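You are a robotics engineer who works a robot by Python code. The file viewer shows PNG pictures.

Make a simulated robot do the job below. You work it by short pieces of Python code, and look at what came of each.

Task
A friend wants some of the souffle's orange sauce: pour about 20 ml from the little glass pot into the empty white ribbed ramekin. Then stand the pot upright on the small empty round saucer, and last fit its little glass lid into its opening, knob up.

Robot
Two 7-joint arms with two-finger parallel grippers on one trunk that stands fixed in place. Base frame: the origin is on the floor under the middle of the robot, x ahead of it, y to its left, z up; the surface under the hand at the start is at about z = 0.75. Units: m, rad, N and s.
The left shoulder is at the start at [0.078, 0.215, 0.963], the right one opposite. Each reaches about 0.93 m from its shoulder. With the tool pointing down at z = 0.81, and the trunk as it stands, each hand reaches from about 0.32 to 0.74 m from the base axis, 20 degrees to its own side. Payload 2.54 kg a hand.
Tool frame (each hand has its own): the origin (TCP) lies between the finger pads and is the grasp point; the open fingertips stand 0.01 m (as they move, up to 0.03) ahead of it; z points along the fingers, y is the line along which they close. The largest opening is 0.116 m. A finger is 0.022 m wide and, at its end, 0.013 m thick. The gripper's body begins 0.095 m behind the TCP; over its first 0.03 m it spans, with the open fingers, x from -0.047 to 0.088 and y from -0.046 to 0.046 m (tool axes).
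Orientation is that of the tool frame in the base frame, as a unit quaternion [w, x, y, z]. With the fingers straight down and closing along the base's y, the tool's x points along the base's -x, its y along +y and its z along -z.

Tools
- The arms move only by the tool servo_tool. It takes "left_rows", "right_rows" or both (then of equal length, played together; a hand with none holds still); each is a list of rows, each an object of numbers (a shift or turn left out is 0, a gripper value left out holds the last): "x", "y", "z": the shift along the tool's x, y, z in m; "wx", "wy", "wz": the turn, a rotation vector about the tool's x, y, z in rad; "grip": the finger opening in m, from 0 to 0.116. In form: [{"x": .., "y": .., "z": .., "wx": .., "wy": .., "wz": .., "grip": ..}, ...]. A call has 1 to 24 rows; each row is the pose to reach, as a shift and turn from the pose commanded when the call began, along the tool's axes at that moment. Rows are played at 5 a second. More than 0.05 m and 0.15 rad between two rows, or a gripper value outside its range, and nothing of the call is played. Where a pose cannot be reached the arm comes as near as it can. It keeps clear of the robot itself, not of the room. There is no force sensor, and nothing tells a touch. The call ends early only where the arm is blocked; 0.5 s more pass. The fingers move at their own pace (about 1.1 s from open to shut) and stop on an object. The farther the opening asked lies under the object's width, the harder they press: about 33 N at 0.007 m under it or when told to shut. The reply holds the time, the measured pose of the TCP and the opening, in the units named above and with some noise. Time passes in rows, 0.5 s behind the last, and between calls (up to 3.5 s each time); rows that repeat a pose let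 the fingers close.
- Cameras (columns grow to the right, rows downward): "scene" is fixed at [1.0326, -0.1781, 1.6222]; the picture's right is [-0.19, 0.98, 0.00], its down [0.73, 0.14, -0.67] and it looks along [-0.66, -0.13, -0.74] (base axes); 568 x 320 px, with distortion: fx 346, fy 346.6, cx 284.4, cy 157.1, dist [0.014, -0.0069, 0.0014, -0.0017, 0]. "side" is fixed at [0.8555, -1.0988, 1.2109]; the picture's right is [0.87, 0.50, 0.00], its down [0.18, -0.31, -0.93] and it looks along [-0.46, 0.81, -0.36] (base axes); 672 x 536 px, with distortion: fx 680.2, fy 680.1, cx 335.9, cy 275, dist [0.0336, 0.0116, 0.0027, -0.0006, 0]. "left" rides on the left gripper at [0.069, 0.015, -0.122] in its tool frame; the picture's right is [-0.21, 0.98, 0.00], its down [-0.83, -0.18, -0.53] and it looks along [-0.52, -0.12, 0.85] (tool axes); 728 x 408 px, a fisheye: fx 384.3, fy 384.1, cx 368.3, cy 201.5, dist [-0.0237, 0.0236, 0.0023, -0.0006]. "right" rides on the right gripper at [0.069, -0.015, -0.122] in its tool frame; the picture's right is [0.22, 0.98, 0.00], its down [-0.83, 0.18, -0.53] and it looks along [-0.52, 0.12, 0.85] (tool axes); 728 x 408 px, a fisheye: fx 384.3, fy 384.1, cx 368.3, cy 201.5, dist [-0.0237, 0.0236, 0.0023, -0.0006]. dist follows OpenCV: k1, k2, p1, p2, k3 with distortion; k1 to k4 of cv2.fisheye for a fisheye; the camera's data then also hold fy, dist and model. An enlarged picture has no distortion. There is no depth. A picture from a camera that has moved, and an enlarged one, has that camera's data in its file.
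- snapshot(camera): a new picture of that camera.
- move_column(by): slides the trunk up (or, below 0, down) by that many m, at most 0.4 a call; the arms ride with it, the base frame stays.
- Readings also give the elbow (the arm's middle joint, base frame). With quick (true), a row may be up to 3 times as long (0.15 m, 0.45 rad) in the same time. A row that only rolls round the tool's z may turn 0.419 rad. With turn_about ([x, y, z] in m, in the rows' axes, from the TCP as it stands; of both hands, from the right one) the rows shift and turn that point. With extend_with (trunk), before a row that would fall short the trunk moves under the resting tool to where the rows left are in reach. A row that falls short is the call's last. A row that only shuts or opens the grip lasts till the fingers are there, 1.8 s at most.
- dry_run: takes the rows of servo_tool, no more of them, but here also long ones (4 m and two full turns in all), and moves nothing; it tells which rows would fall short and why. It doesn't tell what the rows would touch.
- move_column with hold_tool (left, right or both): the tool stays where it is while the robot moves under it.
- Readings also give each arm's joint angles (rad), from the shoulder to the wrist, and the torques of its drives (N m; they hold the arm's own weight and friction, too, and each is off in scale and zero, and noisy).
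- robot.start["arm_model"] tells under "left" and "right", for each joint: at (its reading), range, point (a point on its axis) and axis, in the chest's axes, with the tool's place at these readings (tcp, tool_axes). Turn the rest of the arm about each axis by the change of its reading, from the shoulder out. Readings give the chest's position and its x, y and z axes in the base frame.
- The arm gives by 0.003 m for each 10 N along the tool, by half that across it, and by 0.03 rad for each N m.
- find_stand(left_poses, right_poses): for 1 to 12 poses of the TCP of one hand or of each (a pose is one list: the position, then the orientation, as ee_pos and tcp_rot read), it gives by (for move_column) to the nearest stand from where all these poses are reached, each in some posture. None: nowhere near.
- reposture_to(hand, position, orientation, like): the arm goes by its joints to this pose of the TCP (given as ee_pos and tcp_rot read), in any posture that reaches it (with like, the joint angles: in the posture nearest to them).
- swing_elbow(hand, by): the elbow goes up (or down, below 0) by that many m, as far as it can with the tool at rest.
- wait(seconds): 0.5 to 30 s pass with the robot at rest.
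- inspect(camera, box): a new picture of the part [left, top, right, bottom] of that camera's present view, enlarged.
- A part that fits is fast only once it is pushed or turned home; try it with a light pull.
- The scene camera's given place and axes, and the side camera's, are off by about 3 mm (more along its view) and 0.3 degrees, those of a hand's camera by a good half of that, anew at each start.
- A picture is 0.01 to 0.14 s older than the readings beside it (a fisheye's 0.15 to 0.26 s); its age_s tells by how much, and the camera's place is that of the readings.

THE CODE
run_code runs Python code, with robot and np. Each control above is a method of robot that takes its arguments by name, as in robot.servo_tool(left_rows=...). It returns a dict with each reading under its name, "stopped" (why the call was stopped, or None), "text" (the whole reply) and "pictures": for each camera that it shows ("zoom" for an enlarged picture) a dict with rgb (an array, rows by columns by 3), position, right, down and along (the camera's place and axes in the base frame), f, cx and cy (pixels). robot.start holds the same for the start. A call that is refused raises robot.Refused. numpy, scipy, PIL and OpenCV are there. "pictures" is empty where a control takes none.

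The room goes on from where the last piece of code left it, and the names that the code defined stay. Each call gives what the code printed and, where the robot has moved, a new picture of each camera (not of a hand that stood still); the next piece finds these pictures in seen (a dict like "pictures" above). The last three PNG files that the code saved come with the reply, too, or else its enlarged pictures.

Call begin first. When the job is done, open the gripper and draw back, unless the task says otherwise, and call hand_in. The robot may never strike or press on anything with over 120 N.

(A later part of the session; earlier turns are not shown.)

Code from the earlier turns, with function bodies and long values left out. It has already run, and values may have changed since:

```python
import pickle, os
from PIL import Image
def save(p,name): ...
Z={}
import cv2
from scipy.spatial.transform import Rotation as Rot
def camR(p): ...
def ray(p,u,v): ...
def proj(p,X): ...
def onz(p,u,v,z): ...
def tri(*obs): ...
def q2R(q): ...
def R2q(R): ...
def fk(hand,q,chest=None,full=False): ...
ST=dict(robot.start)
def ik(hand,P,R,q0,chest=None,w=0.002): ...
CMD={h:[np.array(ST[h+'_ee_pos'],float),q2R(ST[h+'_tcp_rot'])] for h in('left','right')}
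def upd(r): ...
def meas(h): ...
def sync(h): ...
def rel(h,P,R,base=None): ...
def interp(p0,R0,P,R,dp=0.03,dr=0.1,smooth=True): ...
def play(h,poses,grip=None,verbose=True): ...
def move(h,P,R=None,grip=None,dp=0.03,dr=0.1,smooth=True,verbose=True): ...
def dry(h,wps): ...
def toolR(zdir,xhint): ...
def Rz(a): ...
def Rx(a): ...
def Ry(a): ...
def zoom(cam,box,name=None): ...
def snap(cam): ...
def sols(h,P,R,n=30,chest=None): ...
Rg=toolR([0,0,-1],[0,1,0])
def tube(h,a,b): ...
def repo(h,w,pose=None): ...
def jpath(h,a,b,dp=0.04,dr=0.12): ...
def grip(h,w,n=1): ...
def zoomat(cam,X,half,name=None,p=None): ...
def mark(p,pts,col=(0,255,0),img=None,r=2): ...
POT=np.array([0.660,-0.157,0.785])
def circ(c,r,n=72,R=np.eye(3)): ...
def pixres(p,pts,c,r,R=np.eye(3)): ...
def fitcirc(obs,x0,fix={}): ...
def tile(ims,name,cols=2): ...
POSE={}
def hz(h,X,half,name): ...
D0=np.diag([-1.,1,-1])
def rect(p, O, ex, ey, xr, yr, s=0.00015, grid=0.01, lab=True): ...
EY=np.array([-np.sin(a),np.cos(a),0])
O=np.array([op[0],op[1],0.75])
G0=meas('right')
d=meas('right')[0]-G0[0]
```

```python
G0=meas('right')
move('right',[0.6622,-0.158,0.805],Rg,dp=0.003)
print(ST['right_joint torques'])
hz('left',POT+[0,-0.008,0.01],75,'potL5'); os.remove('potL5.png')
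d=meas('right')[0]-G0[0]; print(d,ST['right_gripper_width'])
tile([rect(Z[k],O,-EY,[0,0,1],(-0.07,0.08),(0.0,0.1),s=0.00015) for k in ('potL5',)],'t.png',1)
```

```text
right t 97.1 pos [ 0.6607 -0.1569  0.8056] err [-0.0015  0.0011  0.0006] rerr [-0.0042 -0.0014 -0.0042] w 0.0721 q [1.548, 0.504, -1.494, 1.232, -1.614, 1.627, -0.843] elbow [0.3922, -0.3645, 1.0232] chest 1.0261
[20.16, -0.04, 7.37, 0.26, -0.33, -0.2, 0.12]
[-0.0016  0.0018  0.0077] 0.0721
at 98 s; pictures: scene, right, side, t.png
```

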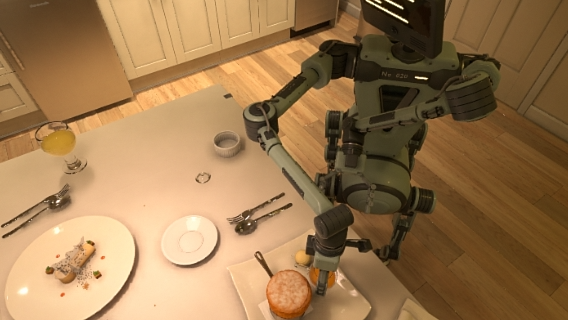

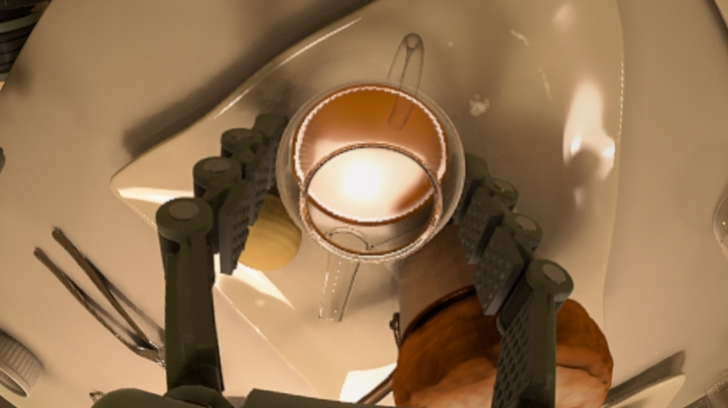

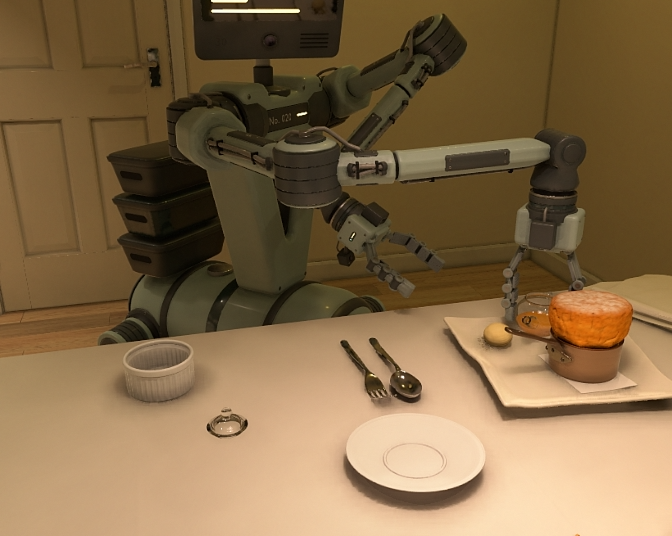

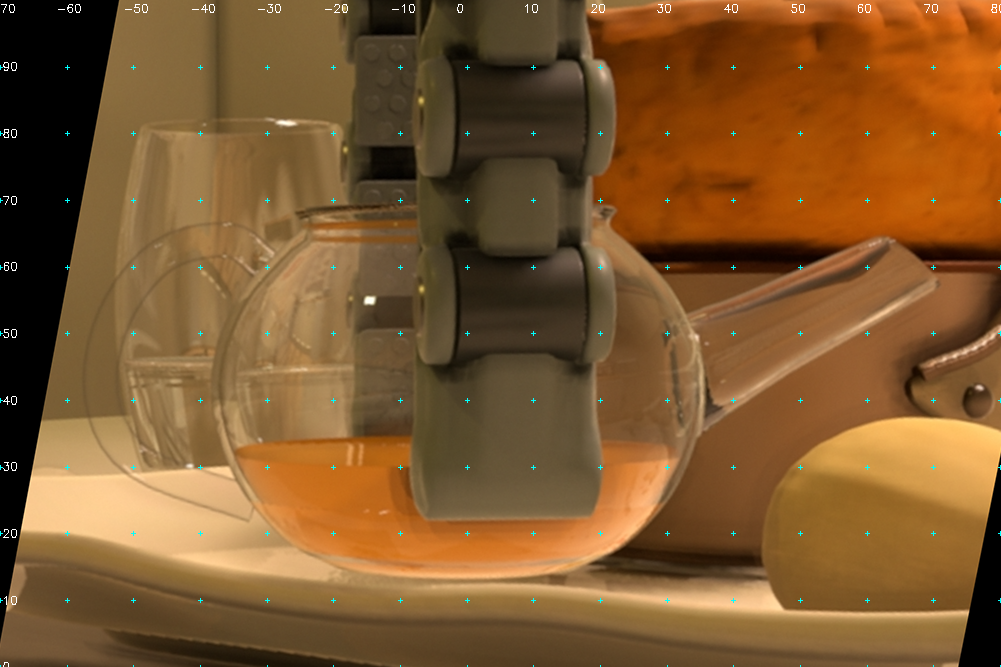

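```python
move('right',[0.655,-0.152,0.829],Rg,dp=0.006)
upd(robot.wait(seconds=1.0))
hz('left',POT+[-0.007,0.0,0.03],75,'potL6'); os.remove('potL6.png')
Gm=meas('right'); d=Gm[0]-G0[0]; print(d,ST['right_gripper_width'])
hz('right',Gm[0]+[0,0,-0.012],150,'potF');
tile([rect(Z[k],O+d+[-0.001,0.001,0],-EY,[0,0,1],(-0.06,0.08),(-0.003,0.07),s=0.0001,grid=0.005) for k in ('potL6',)],'t.png',1)
```

```text
right t 99.3 pos [ 0.6546 -0.1529  0.8288] err [-0.0004 -0.0009 -0.0002] rerr [-0.0042 -0.0014 -0.0042] w 0.0721 q [1.593, 0.51, -1.501, 1.262, -1.58, 1.655, -0.815] elbow [0.3946, -0.3691, 1.0326] chest 1.0268
[-0.0082  0.0064  0.0318] 0.0721
at 101 s; pictures: scene, right, side, potF.png, t.png
```

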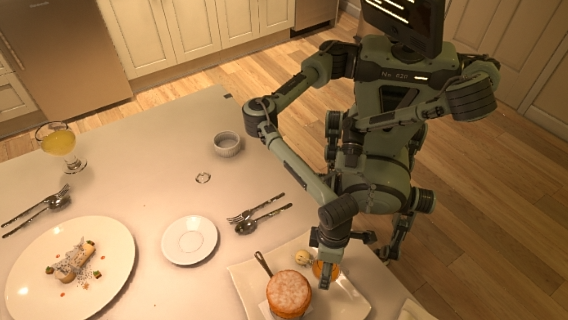

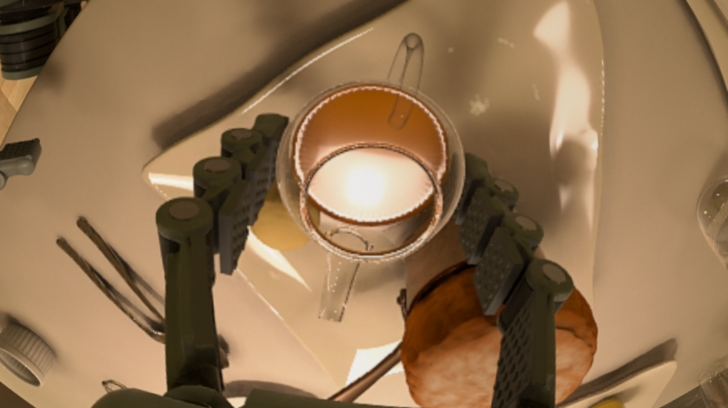

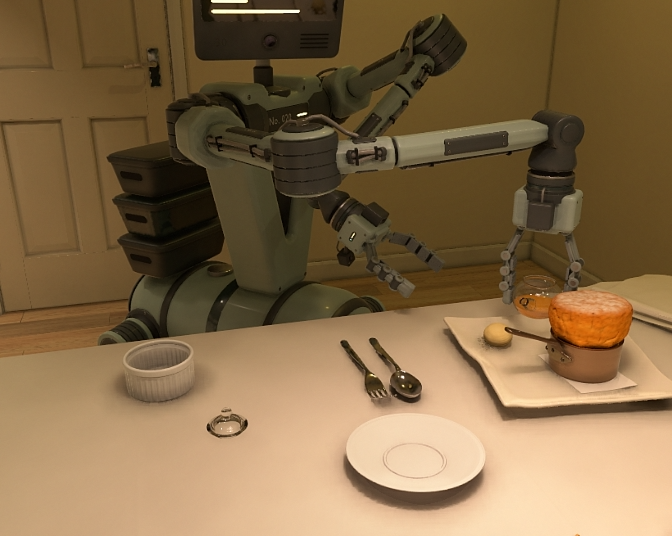

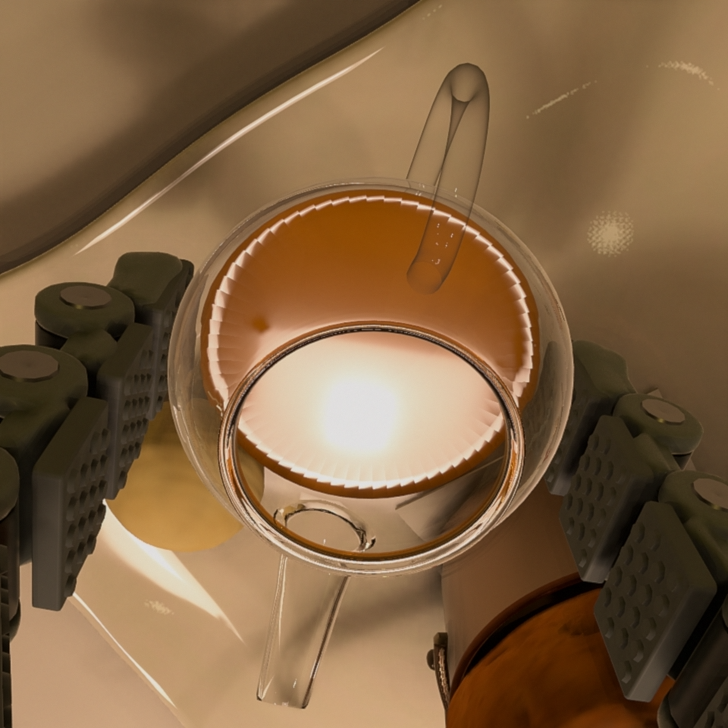

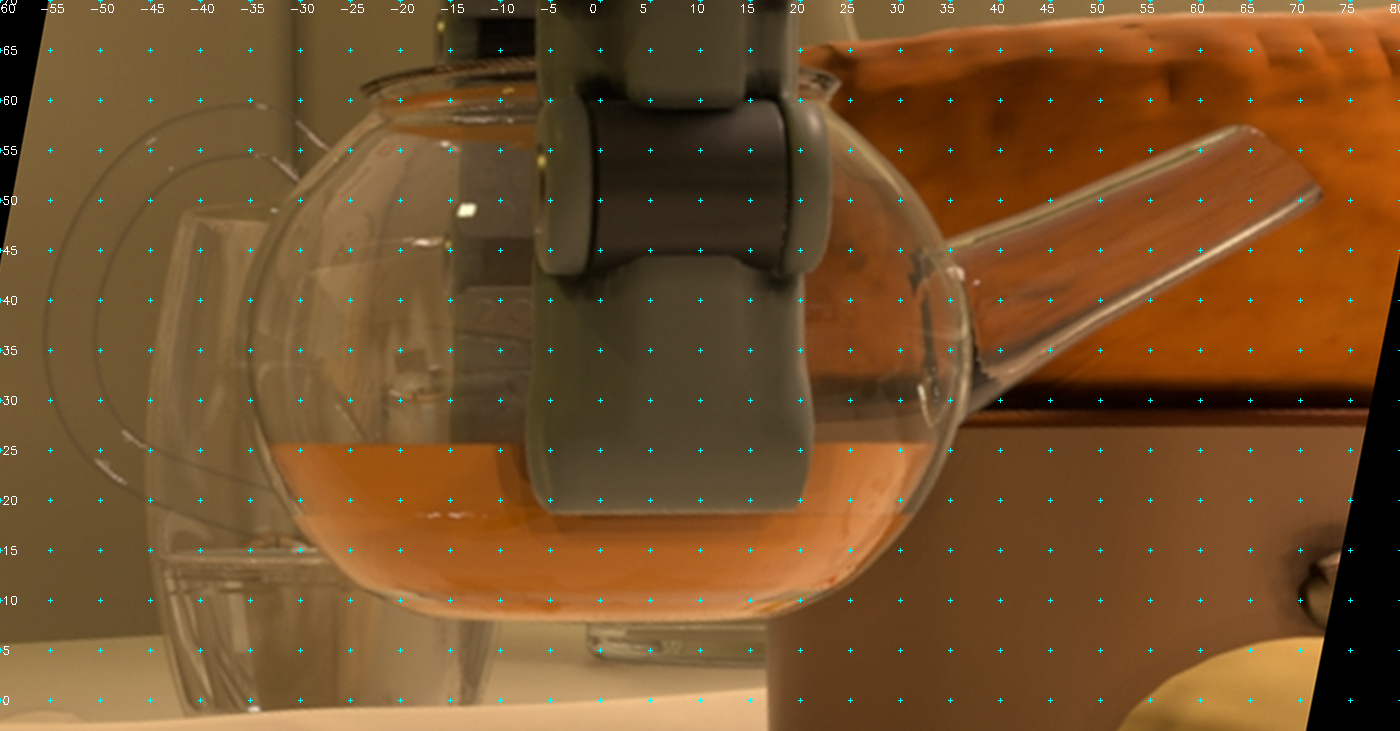

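```python
zs=np.array([9.9,10.5,12,15,20,25.7,30,35,40,45,50,55,59]); rs=np.array([15,18.3,22,26,30,32.7,34.2,34.8,34.3,32.6,29.5,25,21])
gx,gy,gz=np.meshgrid(np.arange(-36,36,0.5)+.25,np.arange(-36,36,0.5)+.25,np.arange(9.9,59,0.25)+.125,indexing='ij')
ins=np.hypot(gx,gy)<np.interp(gz,zs,rs); VX=gx[ins];VZ=gz[ins]; dV=0.5*0.5*0.25/1000
def vol_level(z): return (VZ<z).sum()*dV
def vol_tilt(deg,lip=(70.5,51.3)):
    t=np.radians(deg); h=lambda a,z:z*np.cos(t)-a*np.sin(t); return (h(VX,VZ)<h(*lip)).sum()*dV
print([(z,round(vol_level(z),1)) for z in (25.7,24,22,21,20,19.5,19,18)])
print([(t,round(vol_tilt(t),1)) for t in range(17,31)])
# pot in the tool frame, from the hand camera
def totool(p,pose):
    q=dict(p); P0,R0=pose
    q['position']=R0.T@(np.array(p['position'])-P0)
    for k in('right','down','along'): q[k]=R0.T@np.array(p[k])
    return q
pF=totool(Z['potF'],POSE['potF'][1:]); print(pF['position'])
ct=fitcirc([(pF,[(236,446),(509,451),(374,330),(371,557)])],[0,0,-0.0127,0.0215],fix={2:-0.0127})
lipT=onz(pF,283,706,-0.0027); hT=onz(pF,467,64,0.006); print('lip',lipT,'handle',hT)
print('yaw',np.degrees(np.arctan2(hT[1]-lipT[1],hT[0]-lipT[0])),np.degrees(np.arctan2(ct[1]-lipT[1],ct[0]-lipT[0])))
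move('right',[0.645,-0.15,0.905],Rg,dp=0.012)
move('right',[0.50,-0.36,0.90],Rz(-25)@Rg,dp=0.018)
```

```text
[(25.7, np.float64(37.7)), (24, np.float64(31.9)), (22, np.float64(25.8)), (21, np.float64(22.8)), (20, np.float64(19.9)), (19.5, np.float64(18.5)), (19, np.float64(17.2)), (18, np.float64(14.6))]
[(17, np.float64(53.3)), (18, np.float64(48.8)), (19, np.float64(44.5)), (20, np.float64(40.2)), (21, np.float64(36.1)), (22, np.float64(32.1)), (23, np.float64(28.3)), (24, np.float64(24.7)), (25, np.float64(21.3)), (26, np.float64(18.1)), (27, np.float64(15.2)), (28, np.float64(12.6)), (29, np.float64(10.3)), (30, np.float64(8.3))]
[ 0.0683 -0.015  -0.1209]
fit [ 0.0003  0.0013 -0.0127  0.0216] rms mm 0.15
lip [-0.0738 -0.0018 -0.0027] handle [0.0563 0.0026 0.006 ]
yaw 1.9548341779121698 2.3822866598237997
right t 103.5 pos [ 0.6467 -0.1511  0.904 ] err [ 0.0017 -0.0011 -0.001 ] rerr [-0.0028 -0.     -0.0042] w 0.0721 q [1.7, 0.503, -1.454, 1.258, -1.52, 1.777, -0.801] elbow [0.3895, -0.366, 1.069] chest 1.0268
right t 108.4 pos [ 0.5001 -0.3597  0.8989] err [ 0.0001  0.0003 -0.0011] rerr [ 0.0006  0.0028 -0.0028] w 0.0721 q [1.695, 1.203, -1.414, 1.803, -1.461, 1.826, -0.513] elbow [0.2226, -0.5348, 1.0479] chest 1.0258
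at 108 s; pictures: scene, right, side
```

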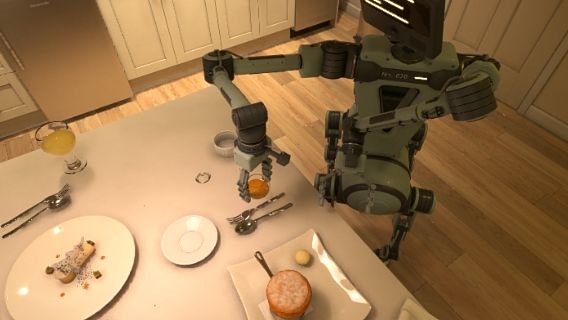

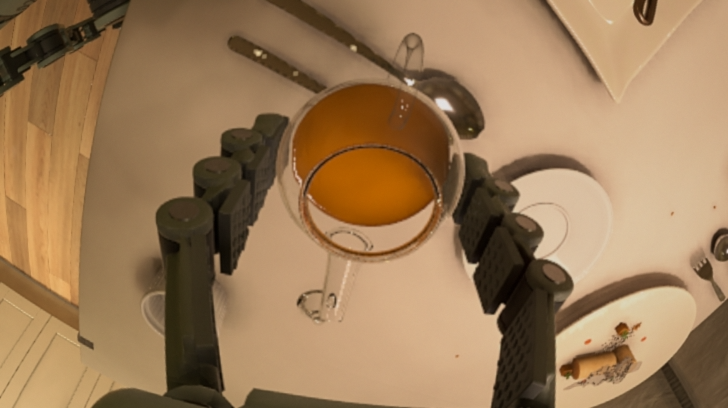

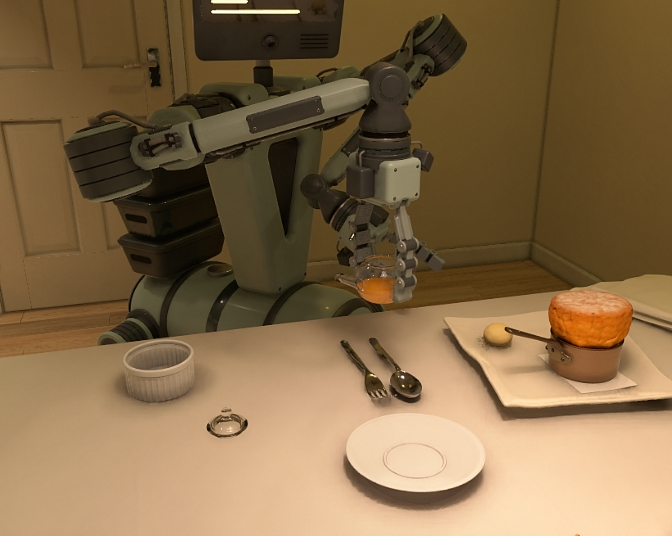

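```python
R45=Rz(-45)@Rg; PP=np.array([0.3142,-0.4798,0.845])
move('right',PP+[0,0,0.03],R45,dp=0.018)
move('right',PP,R45,dp=0.01)
RL3=Rz(-105)@Ry(-60)@D0; PL3=np.array([0.345,-0.245,0.818])
q=np.array(ST['left_joint angles'])
for s in np.linspace(0,1,5):
    q,e=ik('left',CMD['left'][0]*(1-s)+s*PL3,Rz(-105*s)@Ry(-60)@D0,q); print(q,round(e,4),fk('left',q,full=True)[2][[3,5]].ravel())
dry('left',[([0.43,-0.17,0.83],Rz(-50)@Ry(-60)@D0),(PL3,RL3)]);
```

```text
right t 112.4 pos [ 0.3142 -0.4787  0.875 ] err [0.     0.0011 0.    ] rerr [0.0018 0.0008 0.0031] w 0.0721 q [1.634, 1.873, -1.353, 2.147, -1.431, 1.813, -0.499] elbow [-0.0082, -0.5585, 1.0232] chest 1.0258
right t 113.8 pos [ 0.3141 -0.4805  0.8445] err [-0.0001 -0.0007 -0.0005] rerr [0.0018 0.0008 0.0031] w 0.0721 q [1.6, 1.892, -1.414, 2.164, -1.473, 1.728, -0.51] elbow [-0.0135, -0.5541, 1.0227] chest 1.0233
[ 2.014  -0.2966 -2.103   2.0469 -2.225   1.5756 -0.6416] 0.0 [ 0.3788  0.0962  1.1554  0.2565 -0.1201  0.9225]
[ 2.0832 -0.2102 -2.1683  2.2302 -2.582   1.327  -0.7278] 0.0 [ 0.3774  0.1258  1.1796  0.2487 -0.0613  0.9258]
[ 1.4076  0.2714 -1.7548  2.276  -2.8423  1.1408 -1.7577] 0.0063 [ 0.4139  0.2898  0.964   0.2816 -0.0227  0.9354]
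[ 1.5865  0.3111 -1.8812  2.1743 -2.704   0.5365 -1.9738] 0.0 [ 0.4157  0.304   1.0225  0.3341 -0.0141  0.9322]
[ 1.8634  0.1234 -2.1088  1.9354 -2.7443 -0.1224 -1.9159] 0.0 [ 0.4141  0.241   1.1142  0.3977 -0.0484  0.9355]
every row is in reach
at 114 s; pictures: scene, right, side
```

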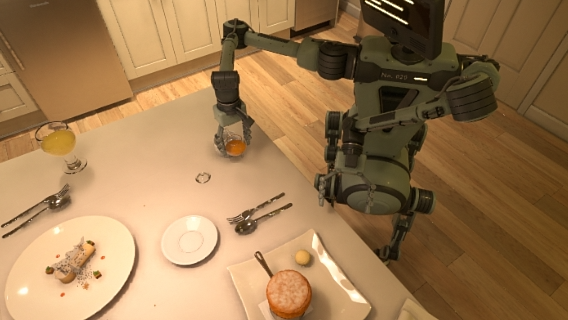

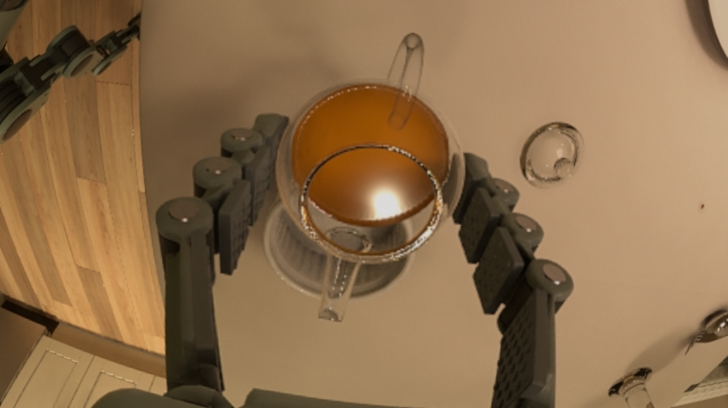

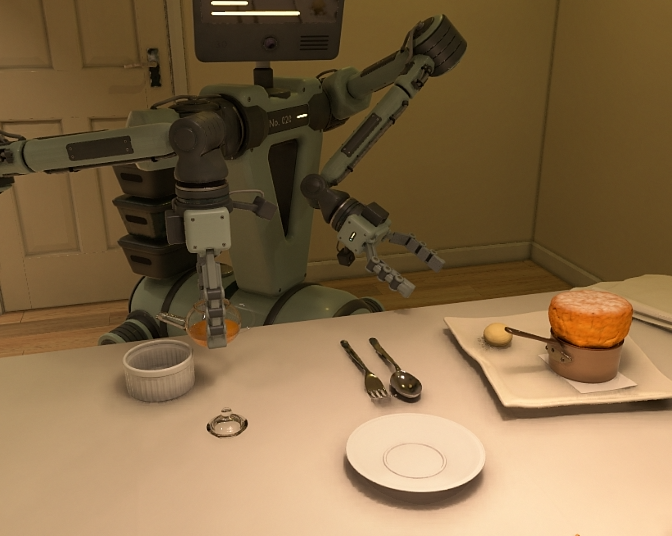

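```python
move('left',[0.43,-0.17,0.835],Rz(-50)@Ry(-60)@D0)
move('left',PL3,RL3)
upd(robot.wait(seconds=1.0))
hz('left',[0.295,-0.50,0.805],80,'pourL0'); print(Z['pourL0']['position'])
zoom('side',[110,285,260,405],'pourS0');
zoom('side',[115,325,205,397],'ramS0');
```

```text
left t 117.0 pos [ 0.4281 -0.1701  0.8348] err [-0.0019 -0.0001 -0.0002] rerr [0.0009 0.003  0.0022] w 0.1159 q [1.934, 0.152, -2.079, 2.276, -2.848, 0.974, -1.203] elbow [0.409, 0.2519, 1.1356] chest 1.0214
left t 120.4 pos [ 0.3441 -0.2452  0.8176] err [-0.0009 -0.0002 -0.0004] rerr [-0.0031  0.0019  0.0005] w 0.1159 q [1.887, 0.108, -2.131, 1.939, -2.487, -0.134, -2.154] elbow [0.4142, 0.2365, 1.1185] chest 1.0221
[ 0.3951 -0.1151  0.8172]
at 122 s; pictures: scene, left, side, pourL0.png, pourS0.png, ramS0.png
```

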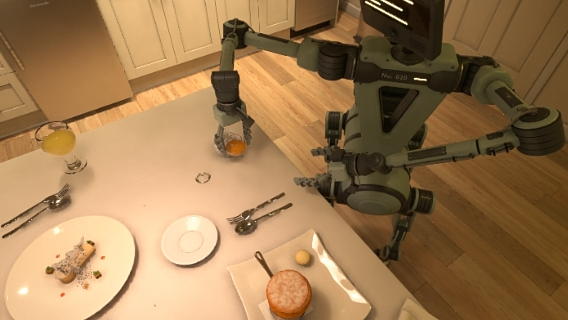

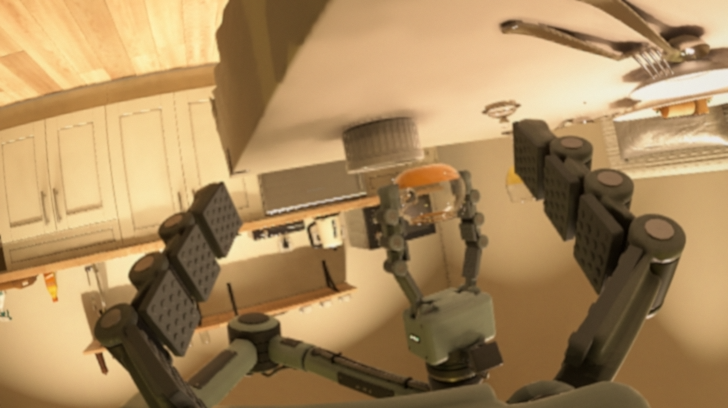

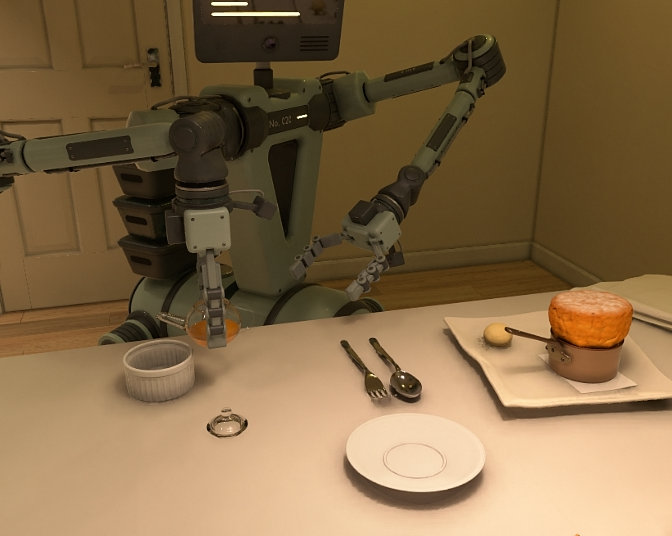

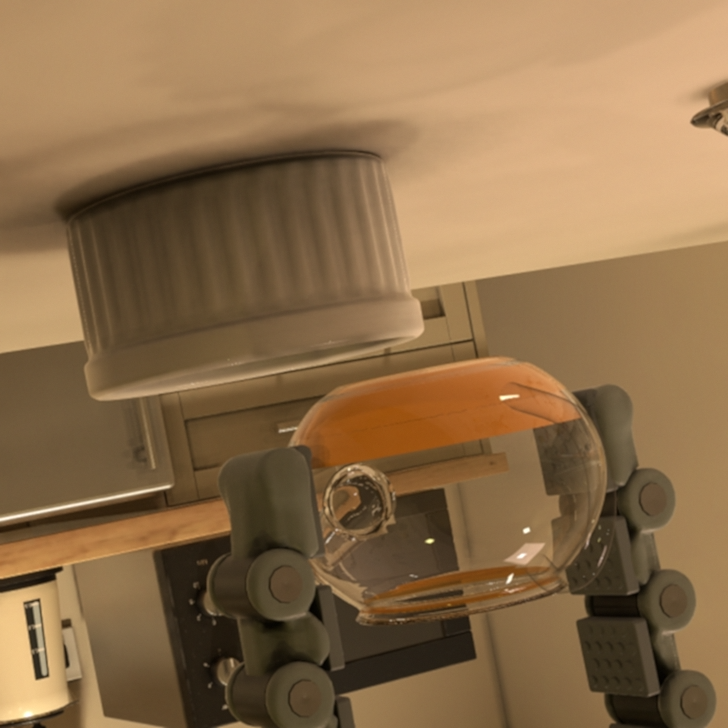

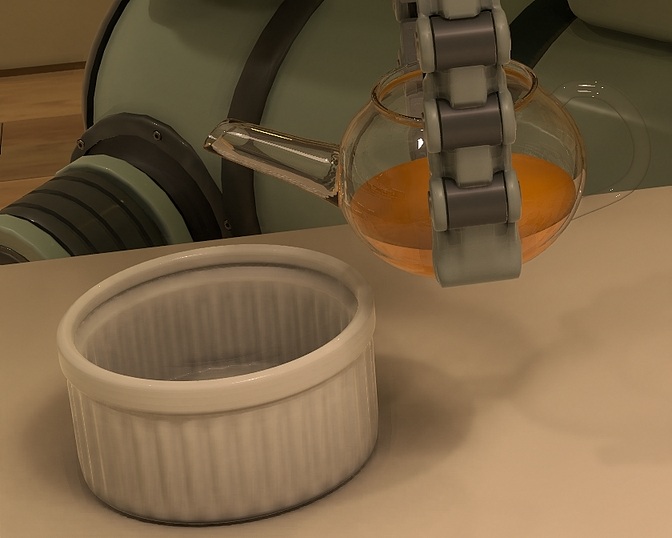

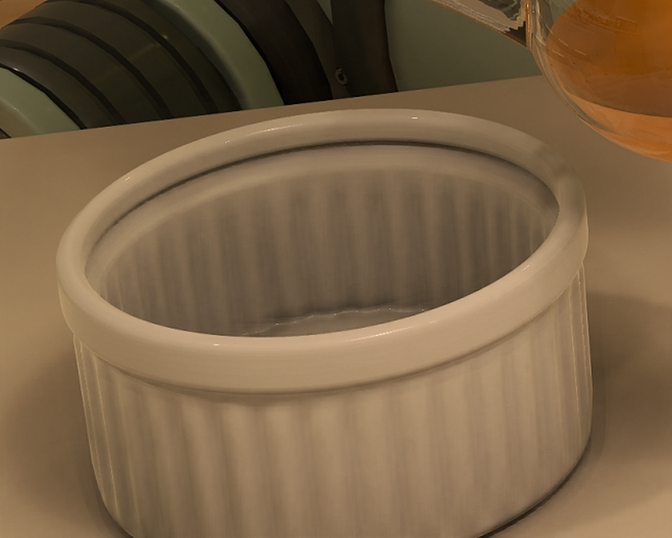

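```python
axT=Rz(2.1)@np.array([0,1.,0])
def tiltR(deg): return R45@Rot.from_rotvec(axT*np.radians(deg)).as_matrix()
lipT=np.array([-0.0725,-0.002,-0.0027])
def tilt_meas():
    p,R=meas('right'); s=R@(Rz(2.1)@np.array([-1.,0,0])); return np.degrees(np.arcsin(-s[2])), p+R@lipT
def potrect(name,pose,s=0.0001,xr=(-0.045,0.045),yr=(0.0,0.07)):
    p=Z[name]; P0,R0=pose; Oc=P0+R0@np.array([0,0.001,0.0485])
    v=Oc-p['position']; v[2]=0; v/=np.linalg.norm(v); ex=np.array([v[1],-v[0],0])
    return rect(p,Oc,ex,[0,0,1],xr,yr,s=s,grid=0.005)
hz('left',PP+[0,0,-0.012],52,'lev0'); os.remove('lev0.png'); LV={'lev0':meas('right')}
Image.fromarray(potrect('lev0',LV['lev0'])).save('t.png')
move('right',PP,tiltR(18),dr=0.035)
upd(robot.wait(seconds=1.0)); print(tilt_meas())
zoom('side',[110,285,260,405],'pourS1');
hz('right',tilt_meas()[1]+[0.01,0.01,0],150,'pourR1');
```

```text
right t 125.3 pos [ 0.3143 -0.4799  0.8444] err [ 0.0001 -0.0001 -0.0006] rerr [-0.0035 -0.0003  0.0019] w 0.0721 q [1.662, 2.08, -1.477, 2.143, -1.319, 1.496, -0.71] elbow [-0.0763, -0.5311, 1.0091] chest 1.0221
(np.float64(17.768561582839887), array([ 0.2637, -0.528 ,  0.8246]))
at 127 s; pictures: scene, right, side, t.png, pourS1.png, pourR1.png
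```

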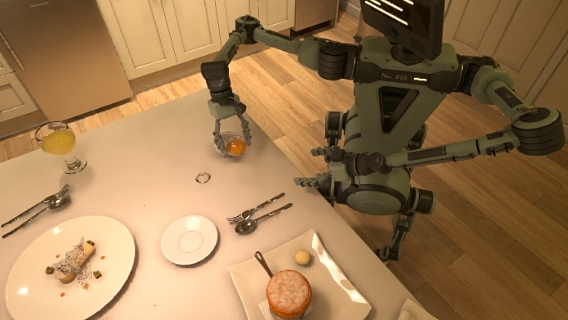

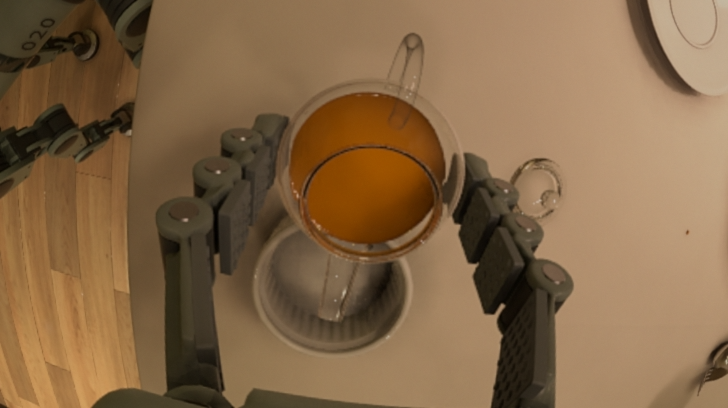

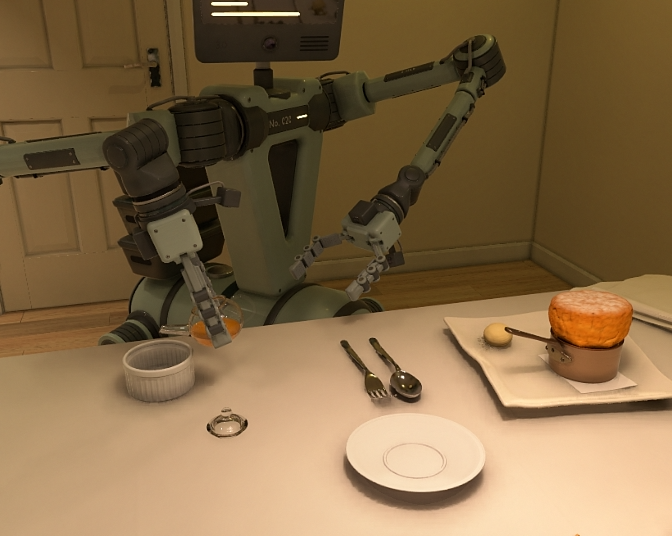

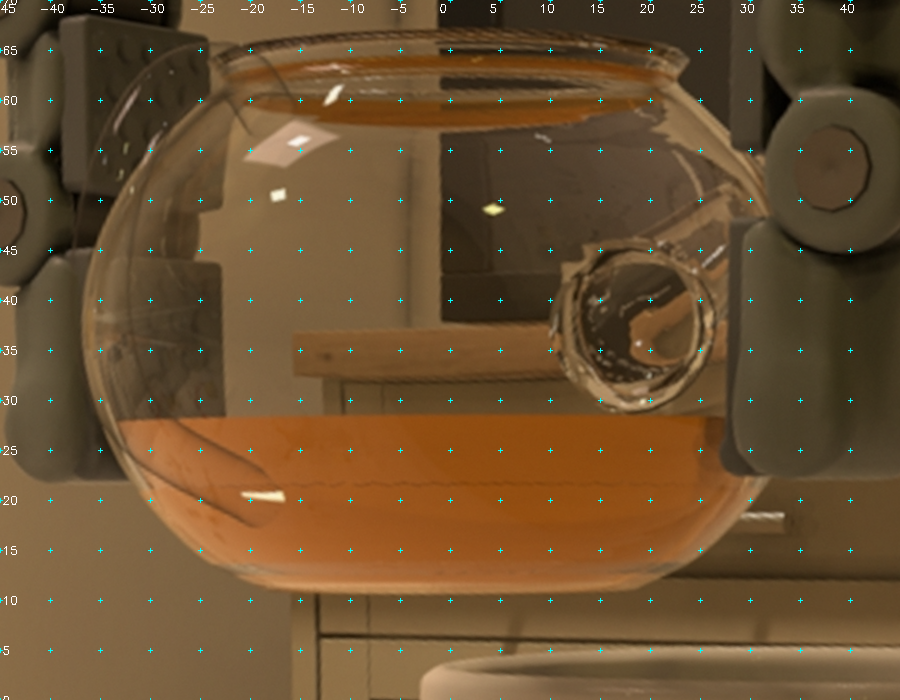

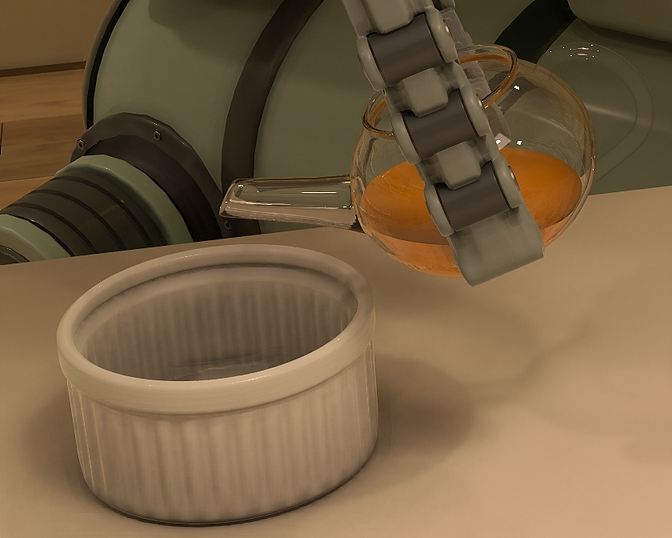

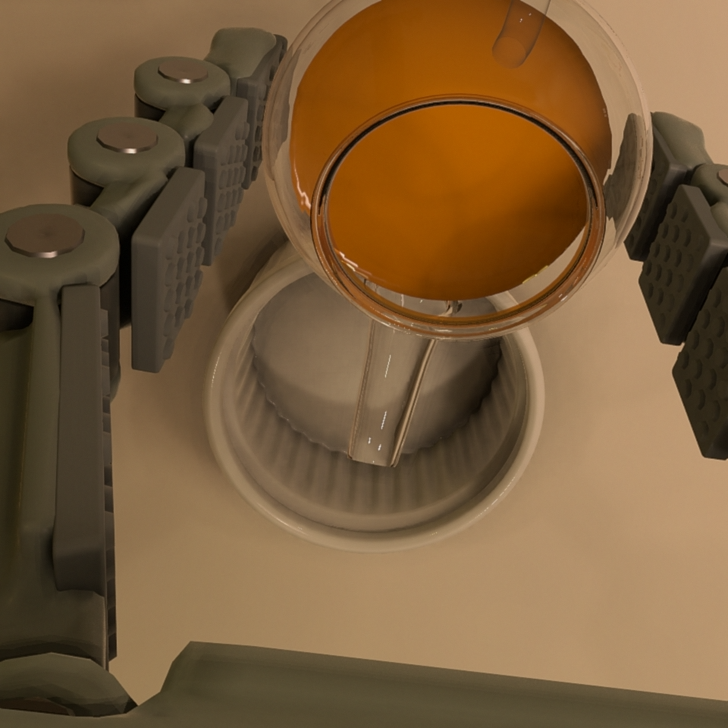

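```python
PP2=PP+np.array([0.002,0.002,-0.002])
move('right',PP2,tiltR(22),dr=0.015)
print(tilt_meas())
a=zoom('side',[110,285,260,405])['rgb']
upd(robot.wait(seconds=2.0))
b=zoom('side',[110,285,260,405])['rgb']
c=hz('right',tilt_meas()[1]+[0.01,0.01,0],150,'pourR1')['rgb']; os.remove('pourR1.png')
d=zoom('side',[115,325,205,397])['rgb']
tile([a,b,c,d],'t.png')
```

```text
right t 128.5 pos [ 0.3156 -0.479   0.8424] err [-0.0006 -0.0012 -0.0006] rerr [0.001  0.004  0.0039] w 0.0721 q [1.682, 2.108, -1.499, 2.129, -1.276, 1.457, -0.756] elbow [-0.082, -0.527, 1.0008] chest 1.0182
(np.float64(21.871396794061436), array([ 0.2661, -0.5261,  0.8179]))
at 131 s; pictures: scene, right, side, t.png
```

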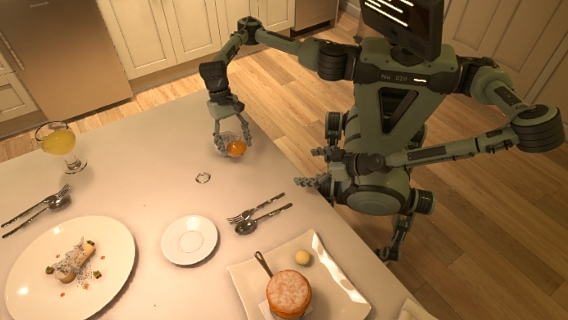

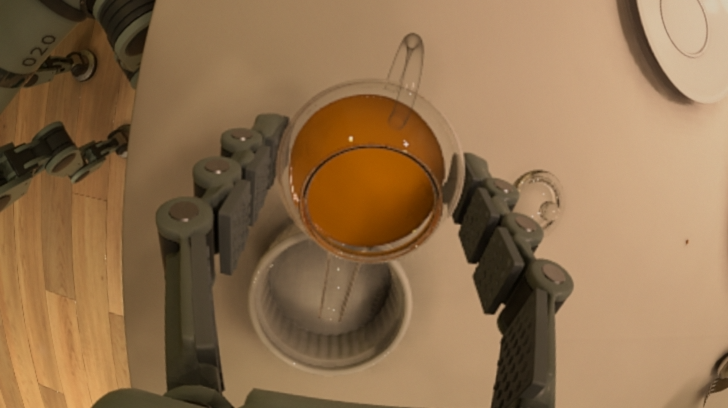

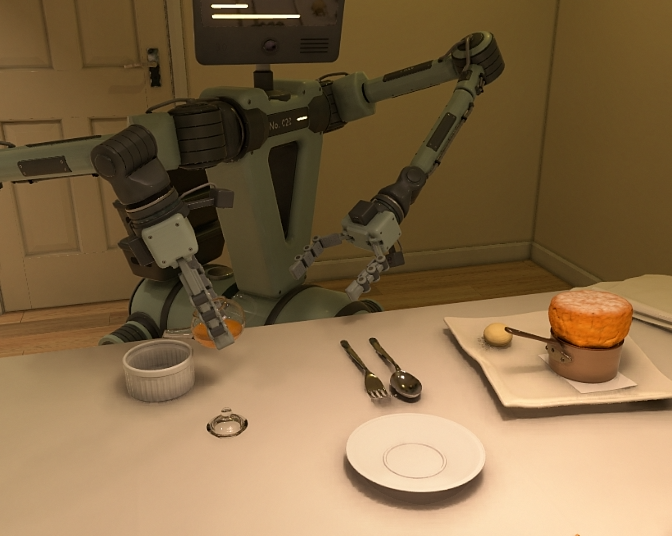

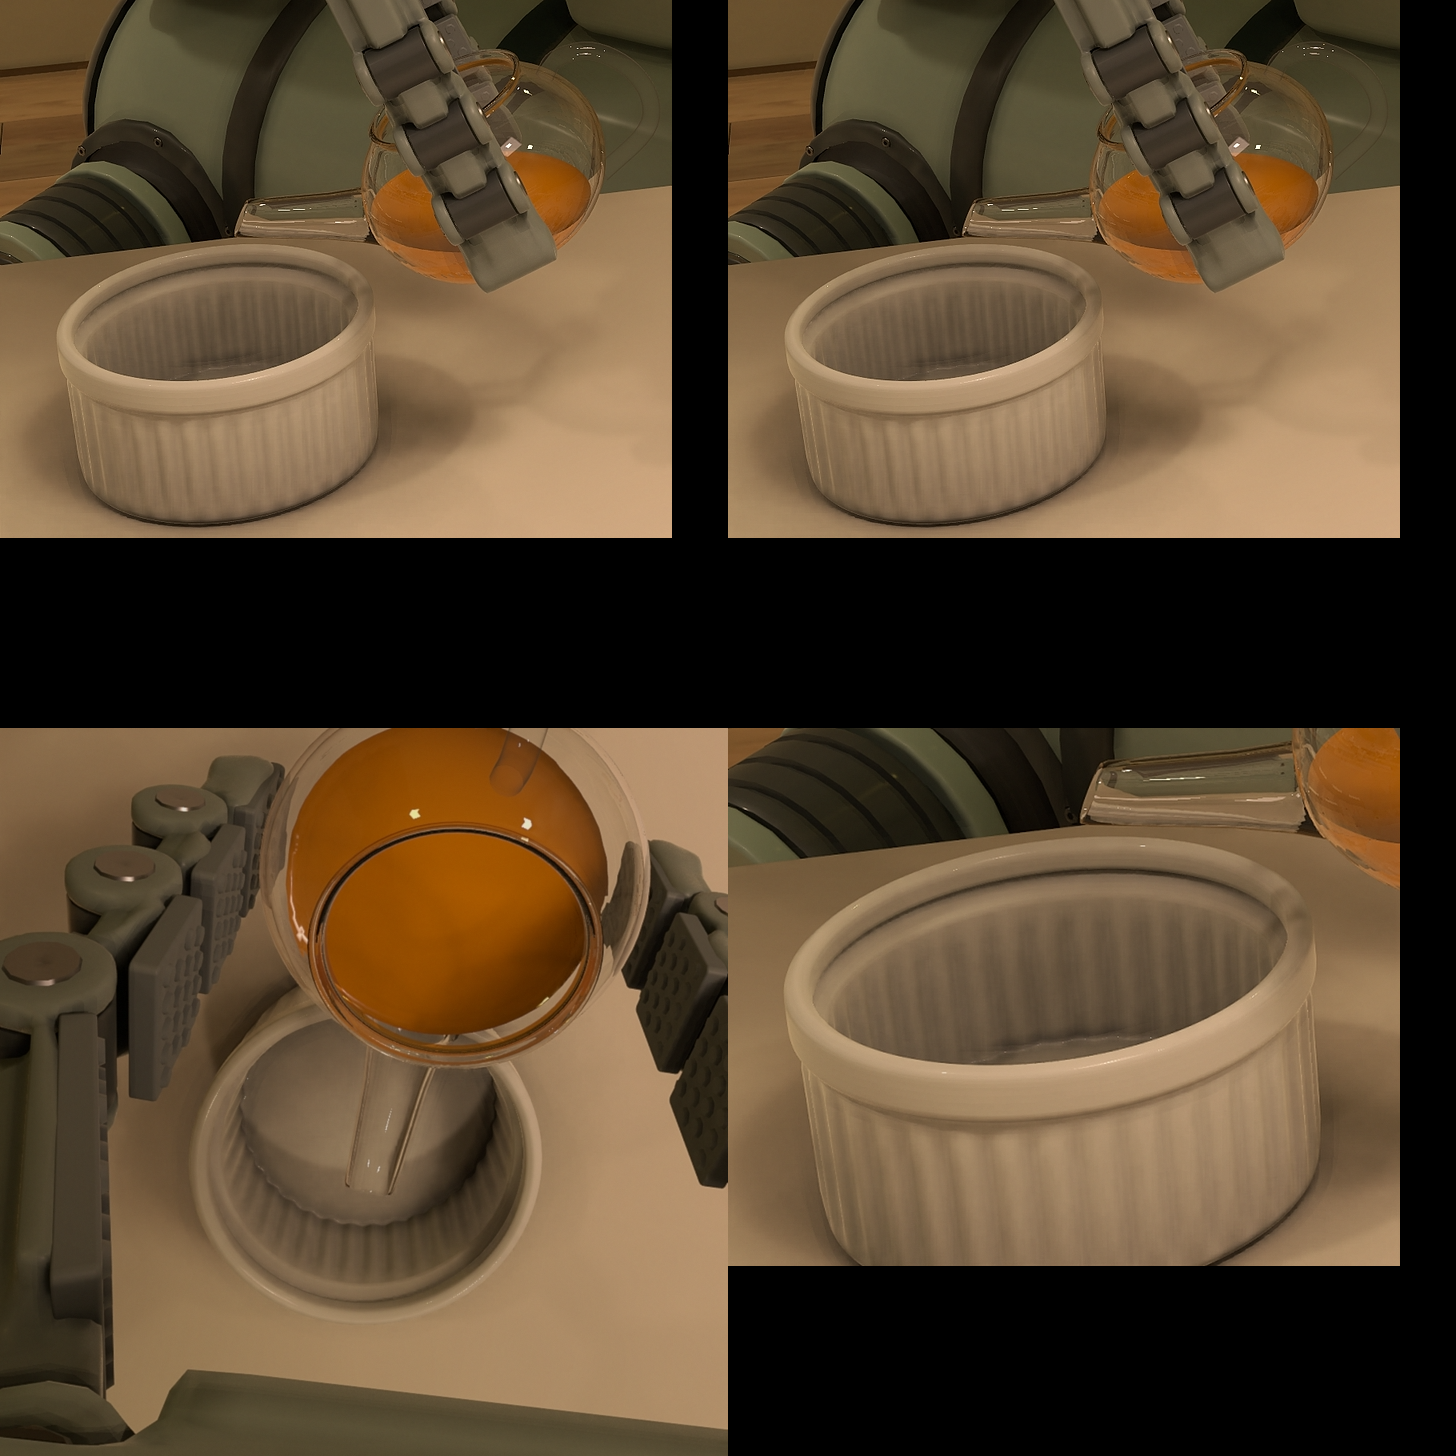

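```python
def orange_mask(rgb):
    hsv=cv2.cvtColor(np.ascontiguousarray(rgb).astype(np.uint8),cv2.COLOR_RGB2HSV)
    return (hsv[...,1]>175)&(hsv[...,2]>50)&(hsv[...,0]<25)
def ram_orange():
    p=zoom('right',[240,268,420,388]); return int(orange_mask(p['rgb'])[:].sum()),p['rgb']
base,im0=ram_orange(); print('base',base)
log=[]
for deg in (23,24,25,26,27):
    move('right',PP2,tiltR(deg),dr=0.02,verbose=False)
    upd(robot.wait(seconds=0.8))
    n,im=ram_orange(); print(deg,tilt_meas(),ST['time_s'],n)
    if n>base+60:
        s=zoom('side',[110,285,260,405])['rgb']
        move('right',PP2,tiltR(17),dr=0.06); break
else: s=zoom('side',[110,285,260,405])['rgb']
n2,im2=ram_orange(); print(n2)
tile([im,s,im2,zoom('side',[115,325,205,397])['rgb']],'t.png')
```

```text
base 13886
23 (np.float64(22.935863766248605), array([ 0.2666, -0.5257,  0.8164])) 132.6 14838
right t 133.4 pos [ 0.316  -0.4768  0.8415] err [-0.0002  0.001  -0.0015] rerr [-0.0016 -0.0037 -0.0017] w 0.0721 q [1.646, 2.065, -1.461, 2.145, -1.323, 1.499, -0.693] elbow [-0.073, -0.5315, 1.0093] chest 1.0182
10340
at 133 s; pictures: scene, right, side, t.png
```

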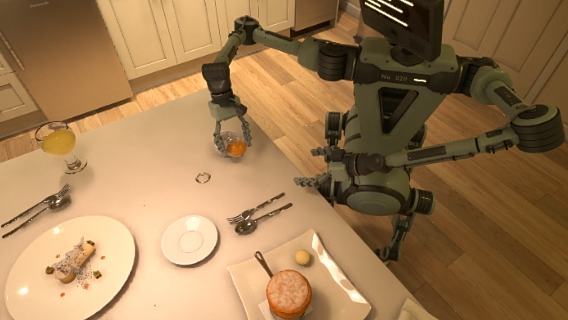

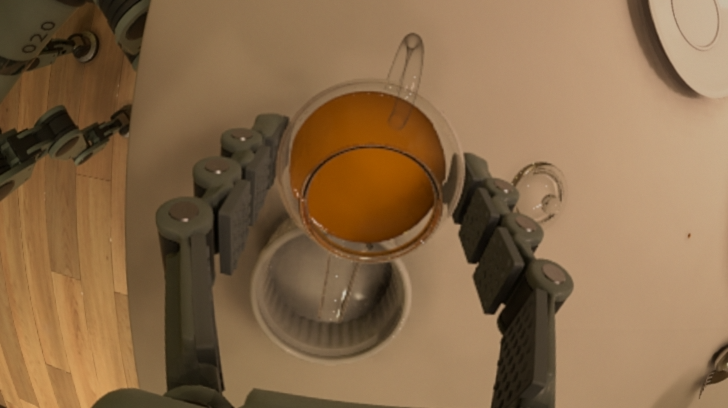

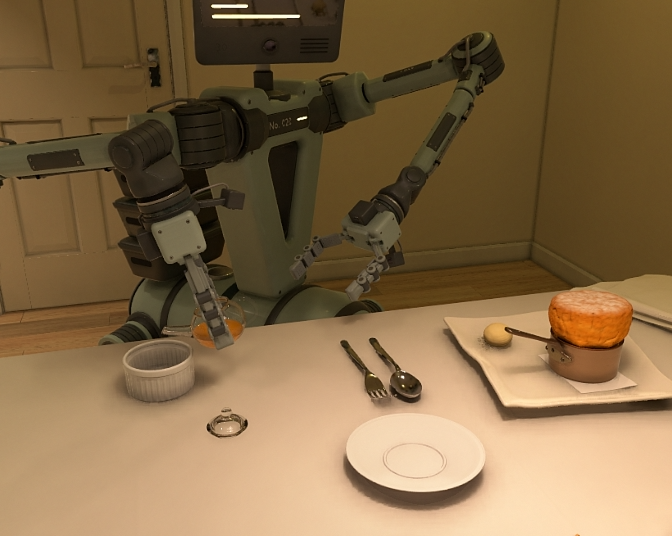

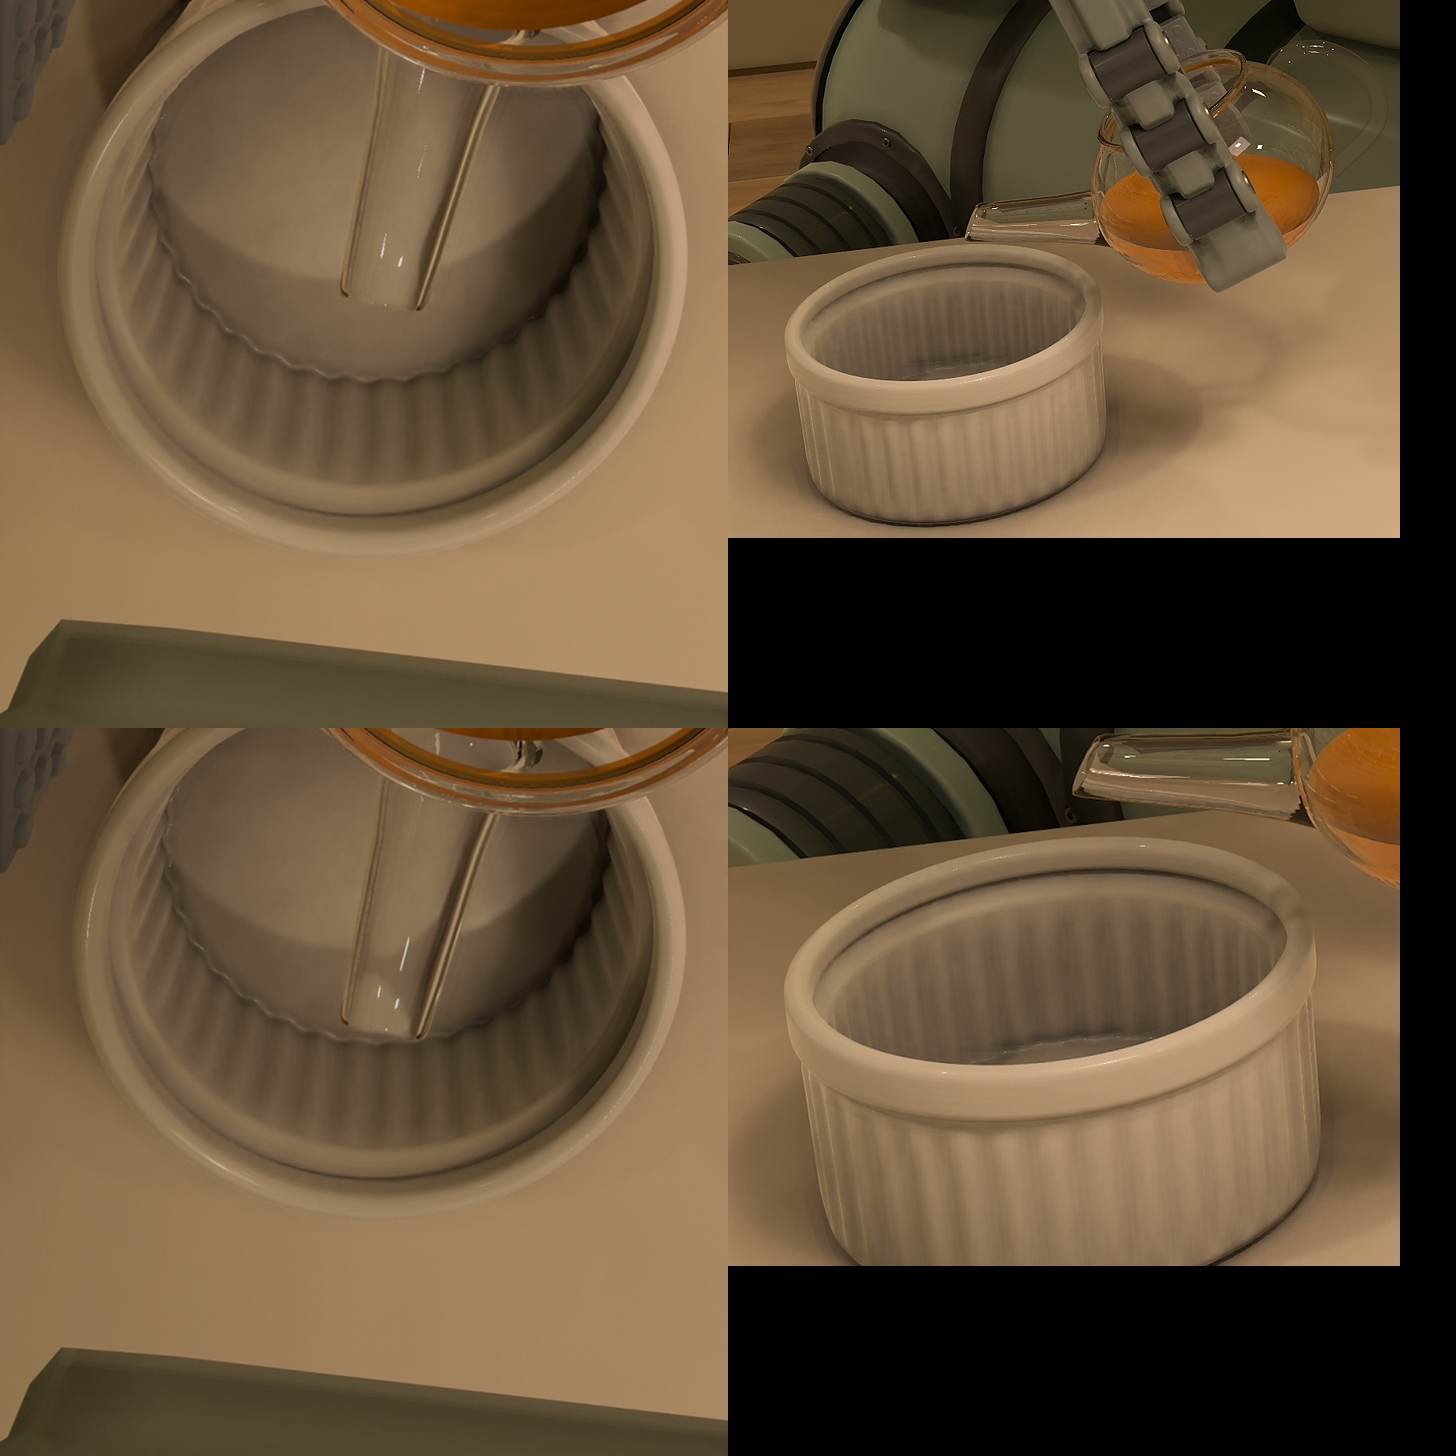

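```python
def ram_orange():
    p=zoom('right',[240,268,420,388]); return int(orange_mask(p['rgb'])[100:560,100:650].sum()),p['rgb']
base,im0=ram_orange(); print('base',base,int(orange_mask(im)[100:560,100:650].sum()))
move('right',PP2,tiltR(23),dr=0.03,verbose=False)
for deg in (24,25,26,27,28):
    move('right',PP2,tiltR(deg),dr=0.02,verbose=False)
    upd(robot.wait(seconds=0.8))
    n,im=ram_orange(); print(deg,tilt_meas(),ST['time_s'],n)
    if n>base+150:
        s=zoom('side',[110,285,260,405])['rgb']
        move('right',PP2,tiltR(17),dr=0.08); break
else: s=zoom('side',[110,285,260,405])['rgb']
n2,im2=ram_orange(); print(n2)
tile([im,s,im2,zoom('side',[115,325,205,397])['rgb']],'t.png')
```

```text
base 5 8
24 (np.float64(23.91608203910995), array([ 0.2677, -0.5245,  0.8157])) 136.4 13
25 (np.float64(24.88780240838924), array([ 0.2676, -0.5238,  0.8142])) 138.0 8
26 (np.float64(25.875603082132933), array([ 0.2681, -0.5235,  0.8131])) 139.4 21
27 (np.float64(26.706543006699036), array([ 0.2683, -0.5233,  0.8122])) 141.0 5458
right t 142.9 pos [ 0.3152 -0.4786  0.8432] err [-0.001  -0.0008  0.0002] rerr [ 0.0037 -0.0061 -0.0005] w 0.0721 q [1.676, 2.068, -1.491, 2.147, -1.333, 1.503, -0.696] elbow [-0.0701, -0.533, 1.0095] chest 1.0231
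3548
at 143 s; pictures: scene, side, t.png
```

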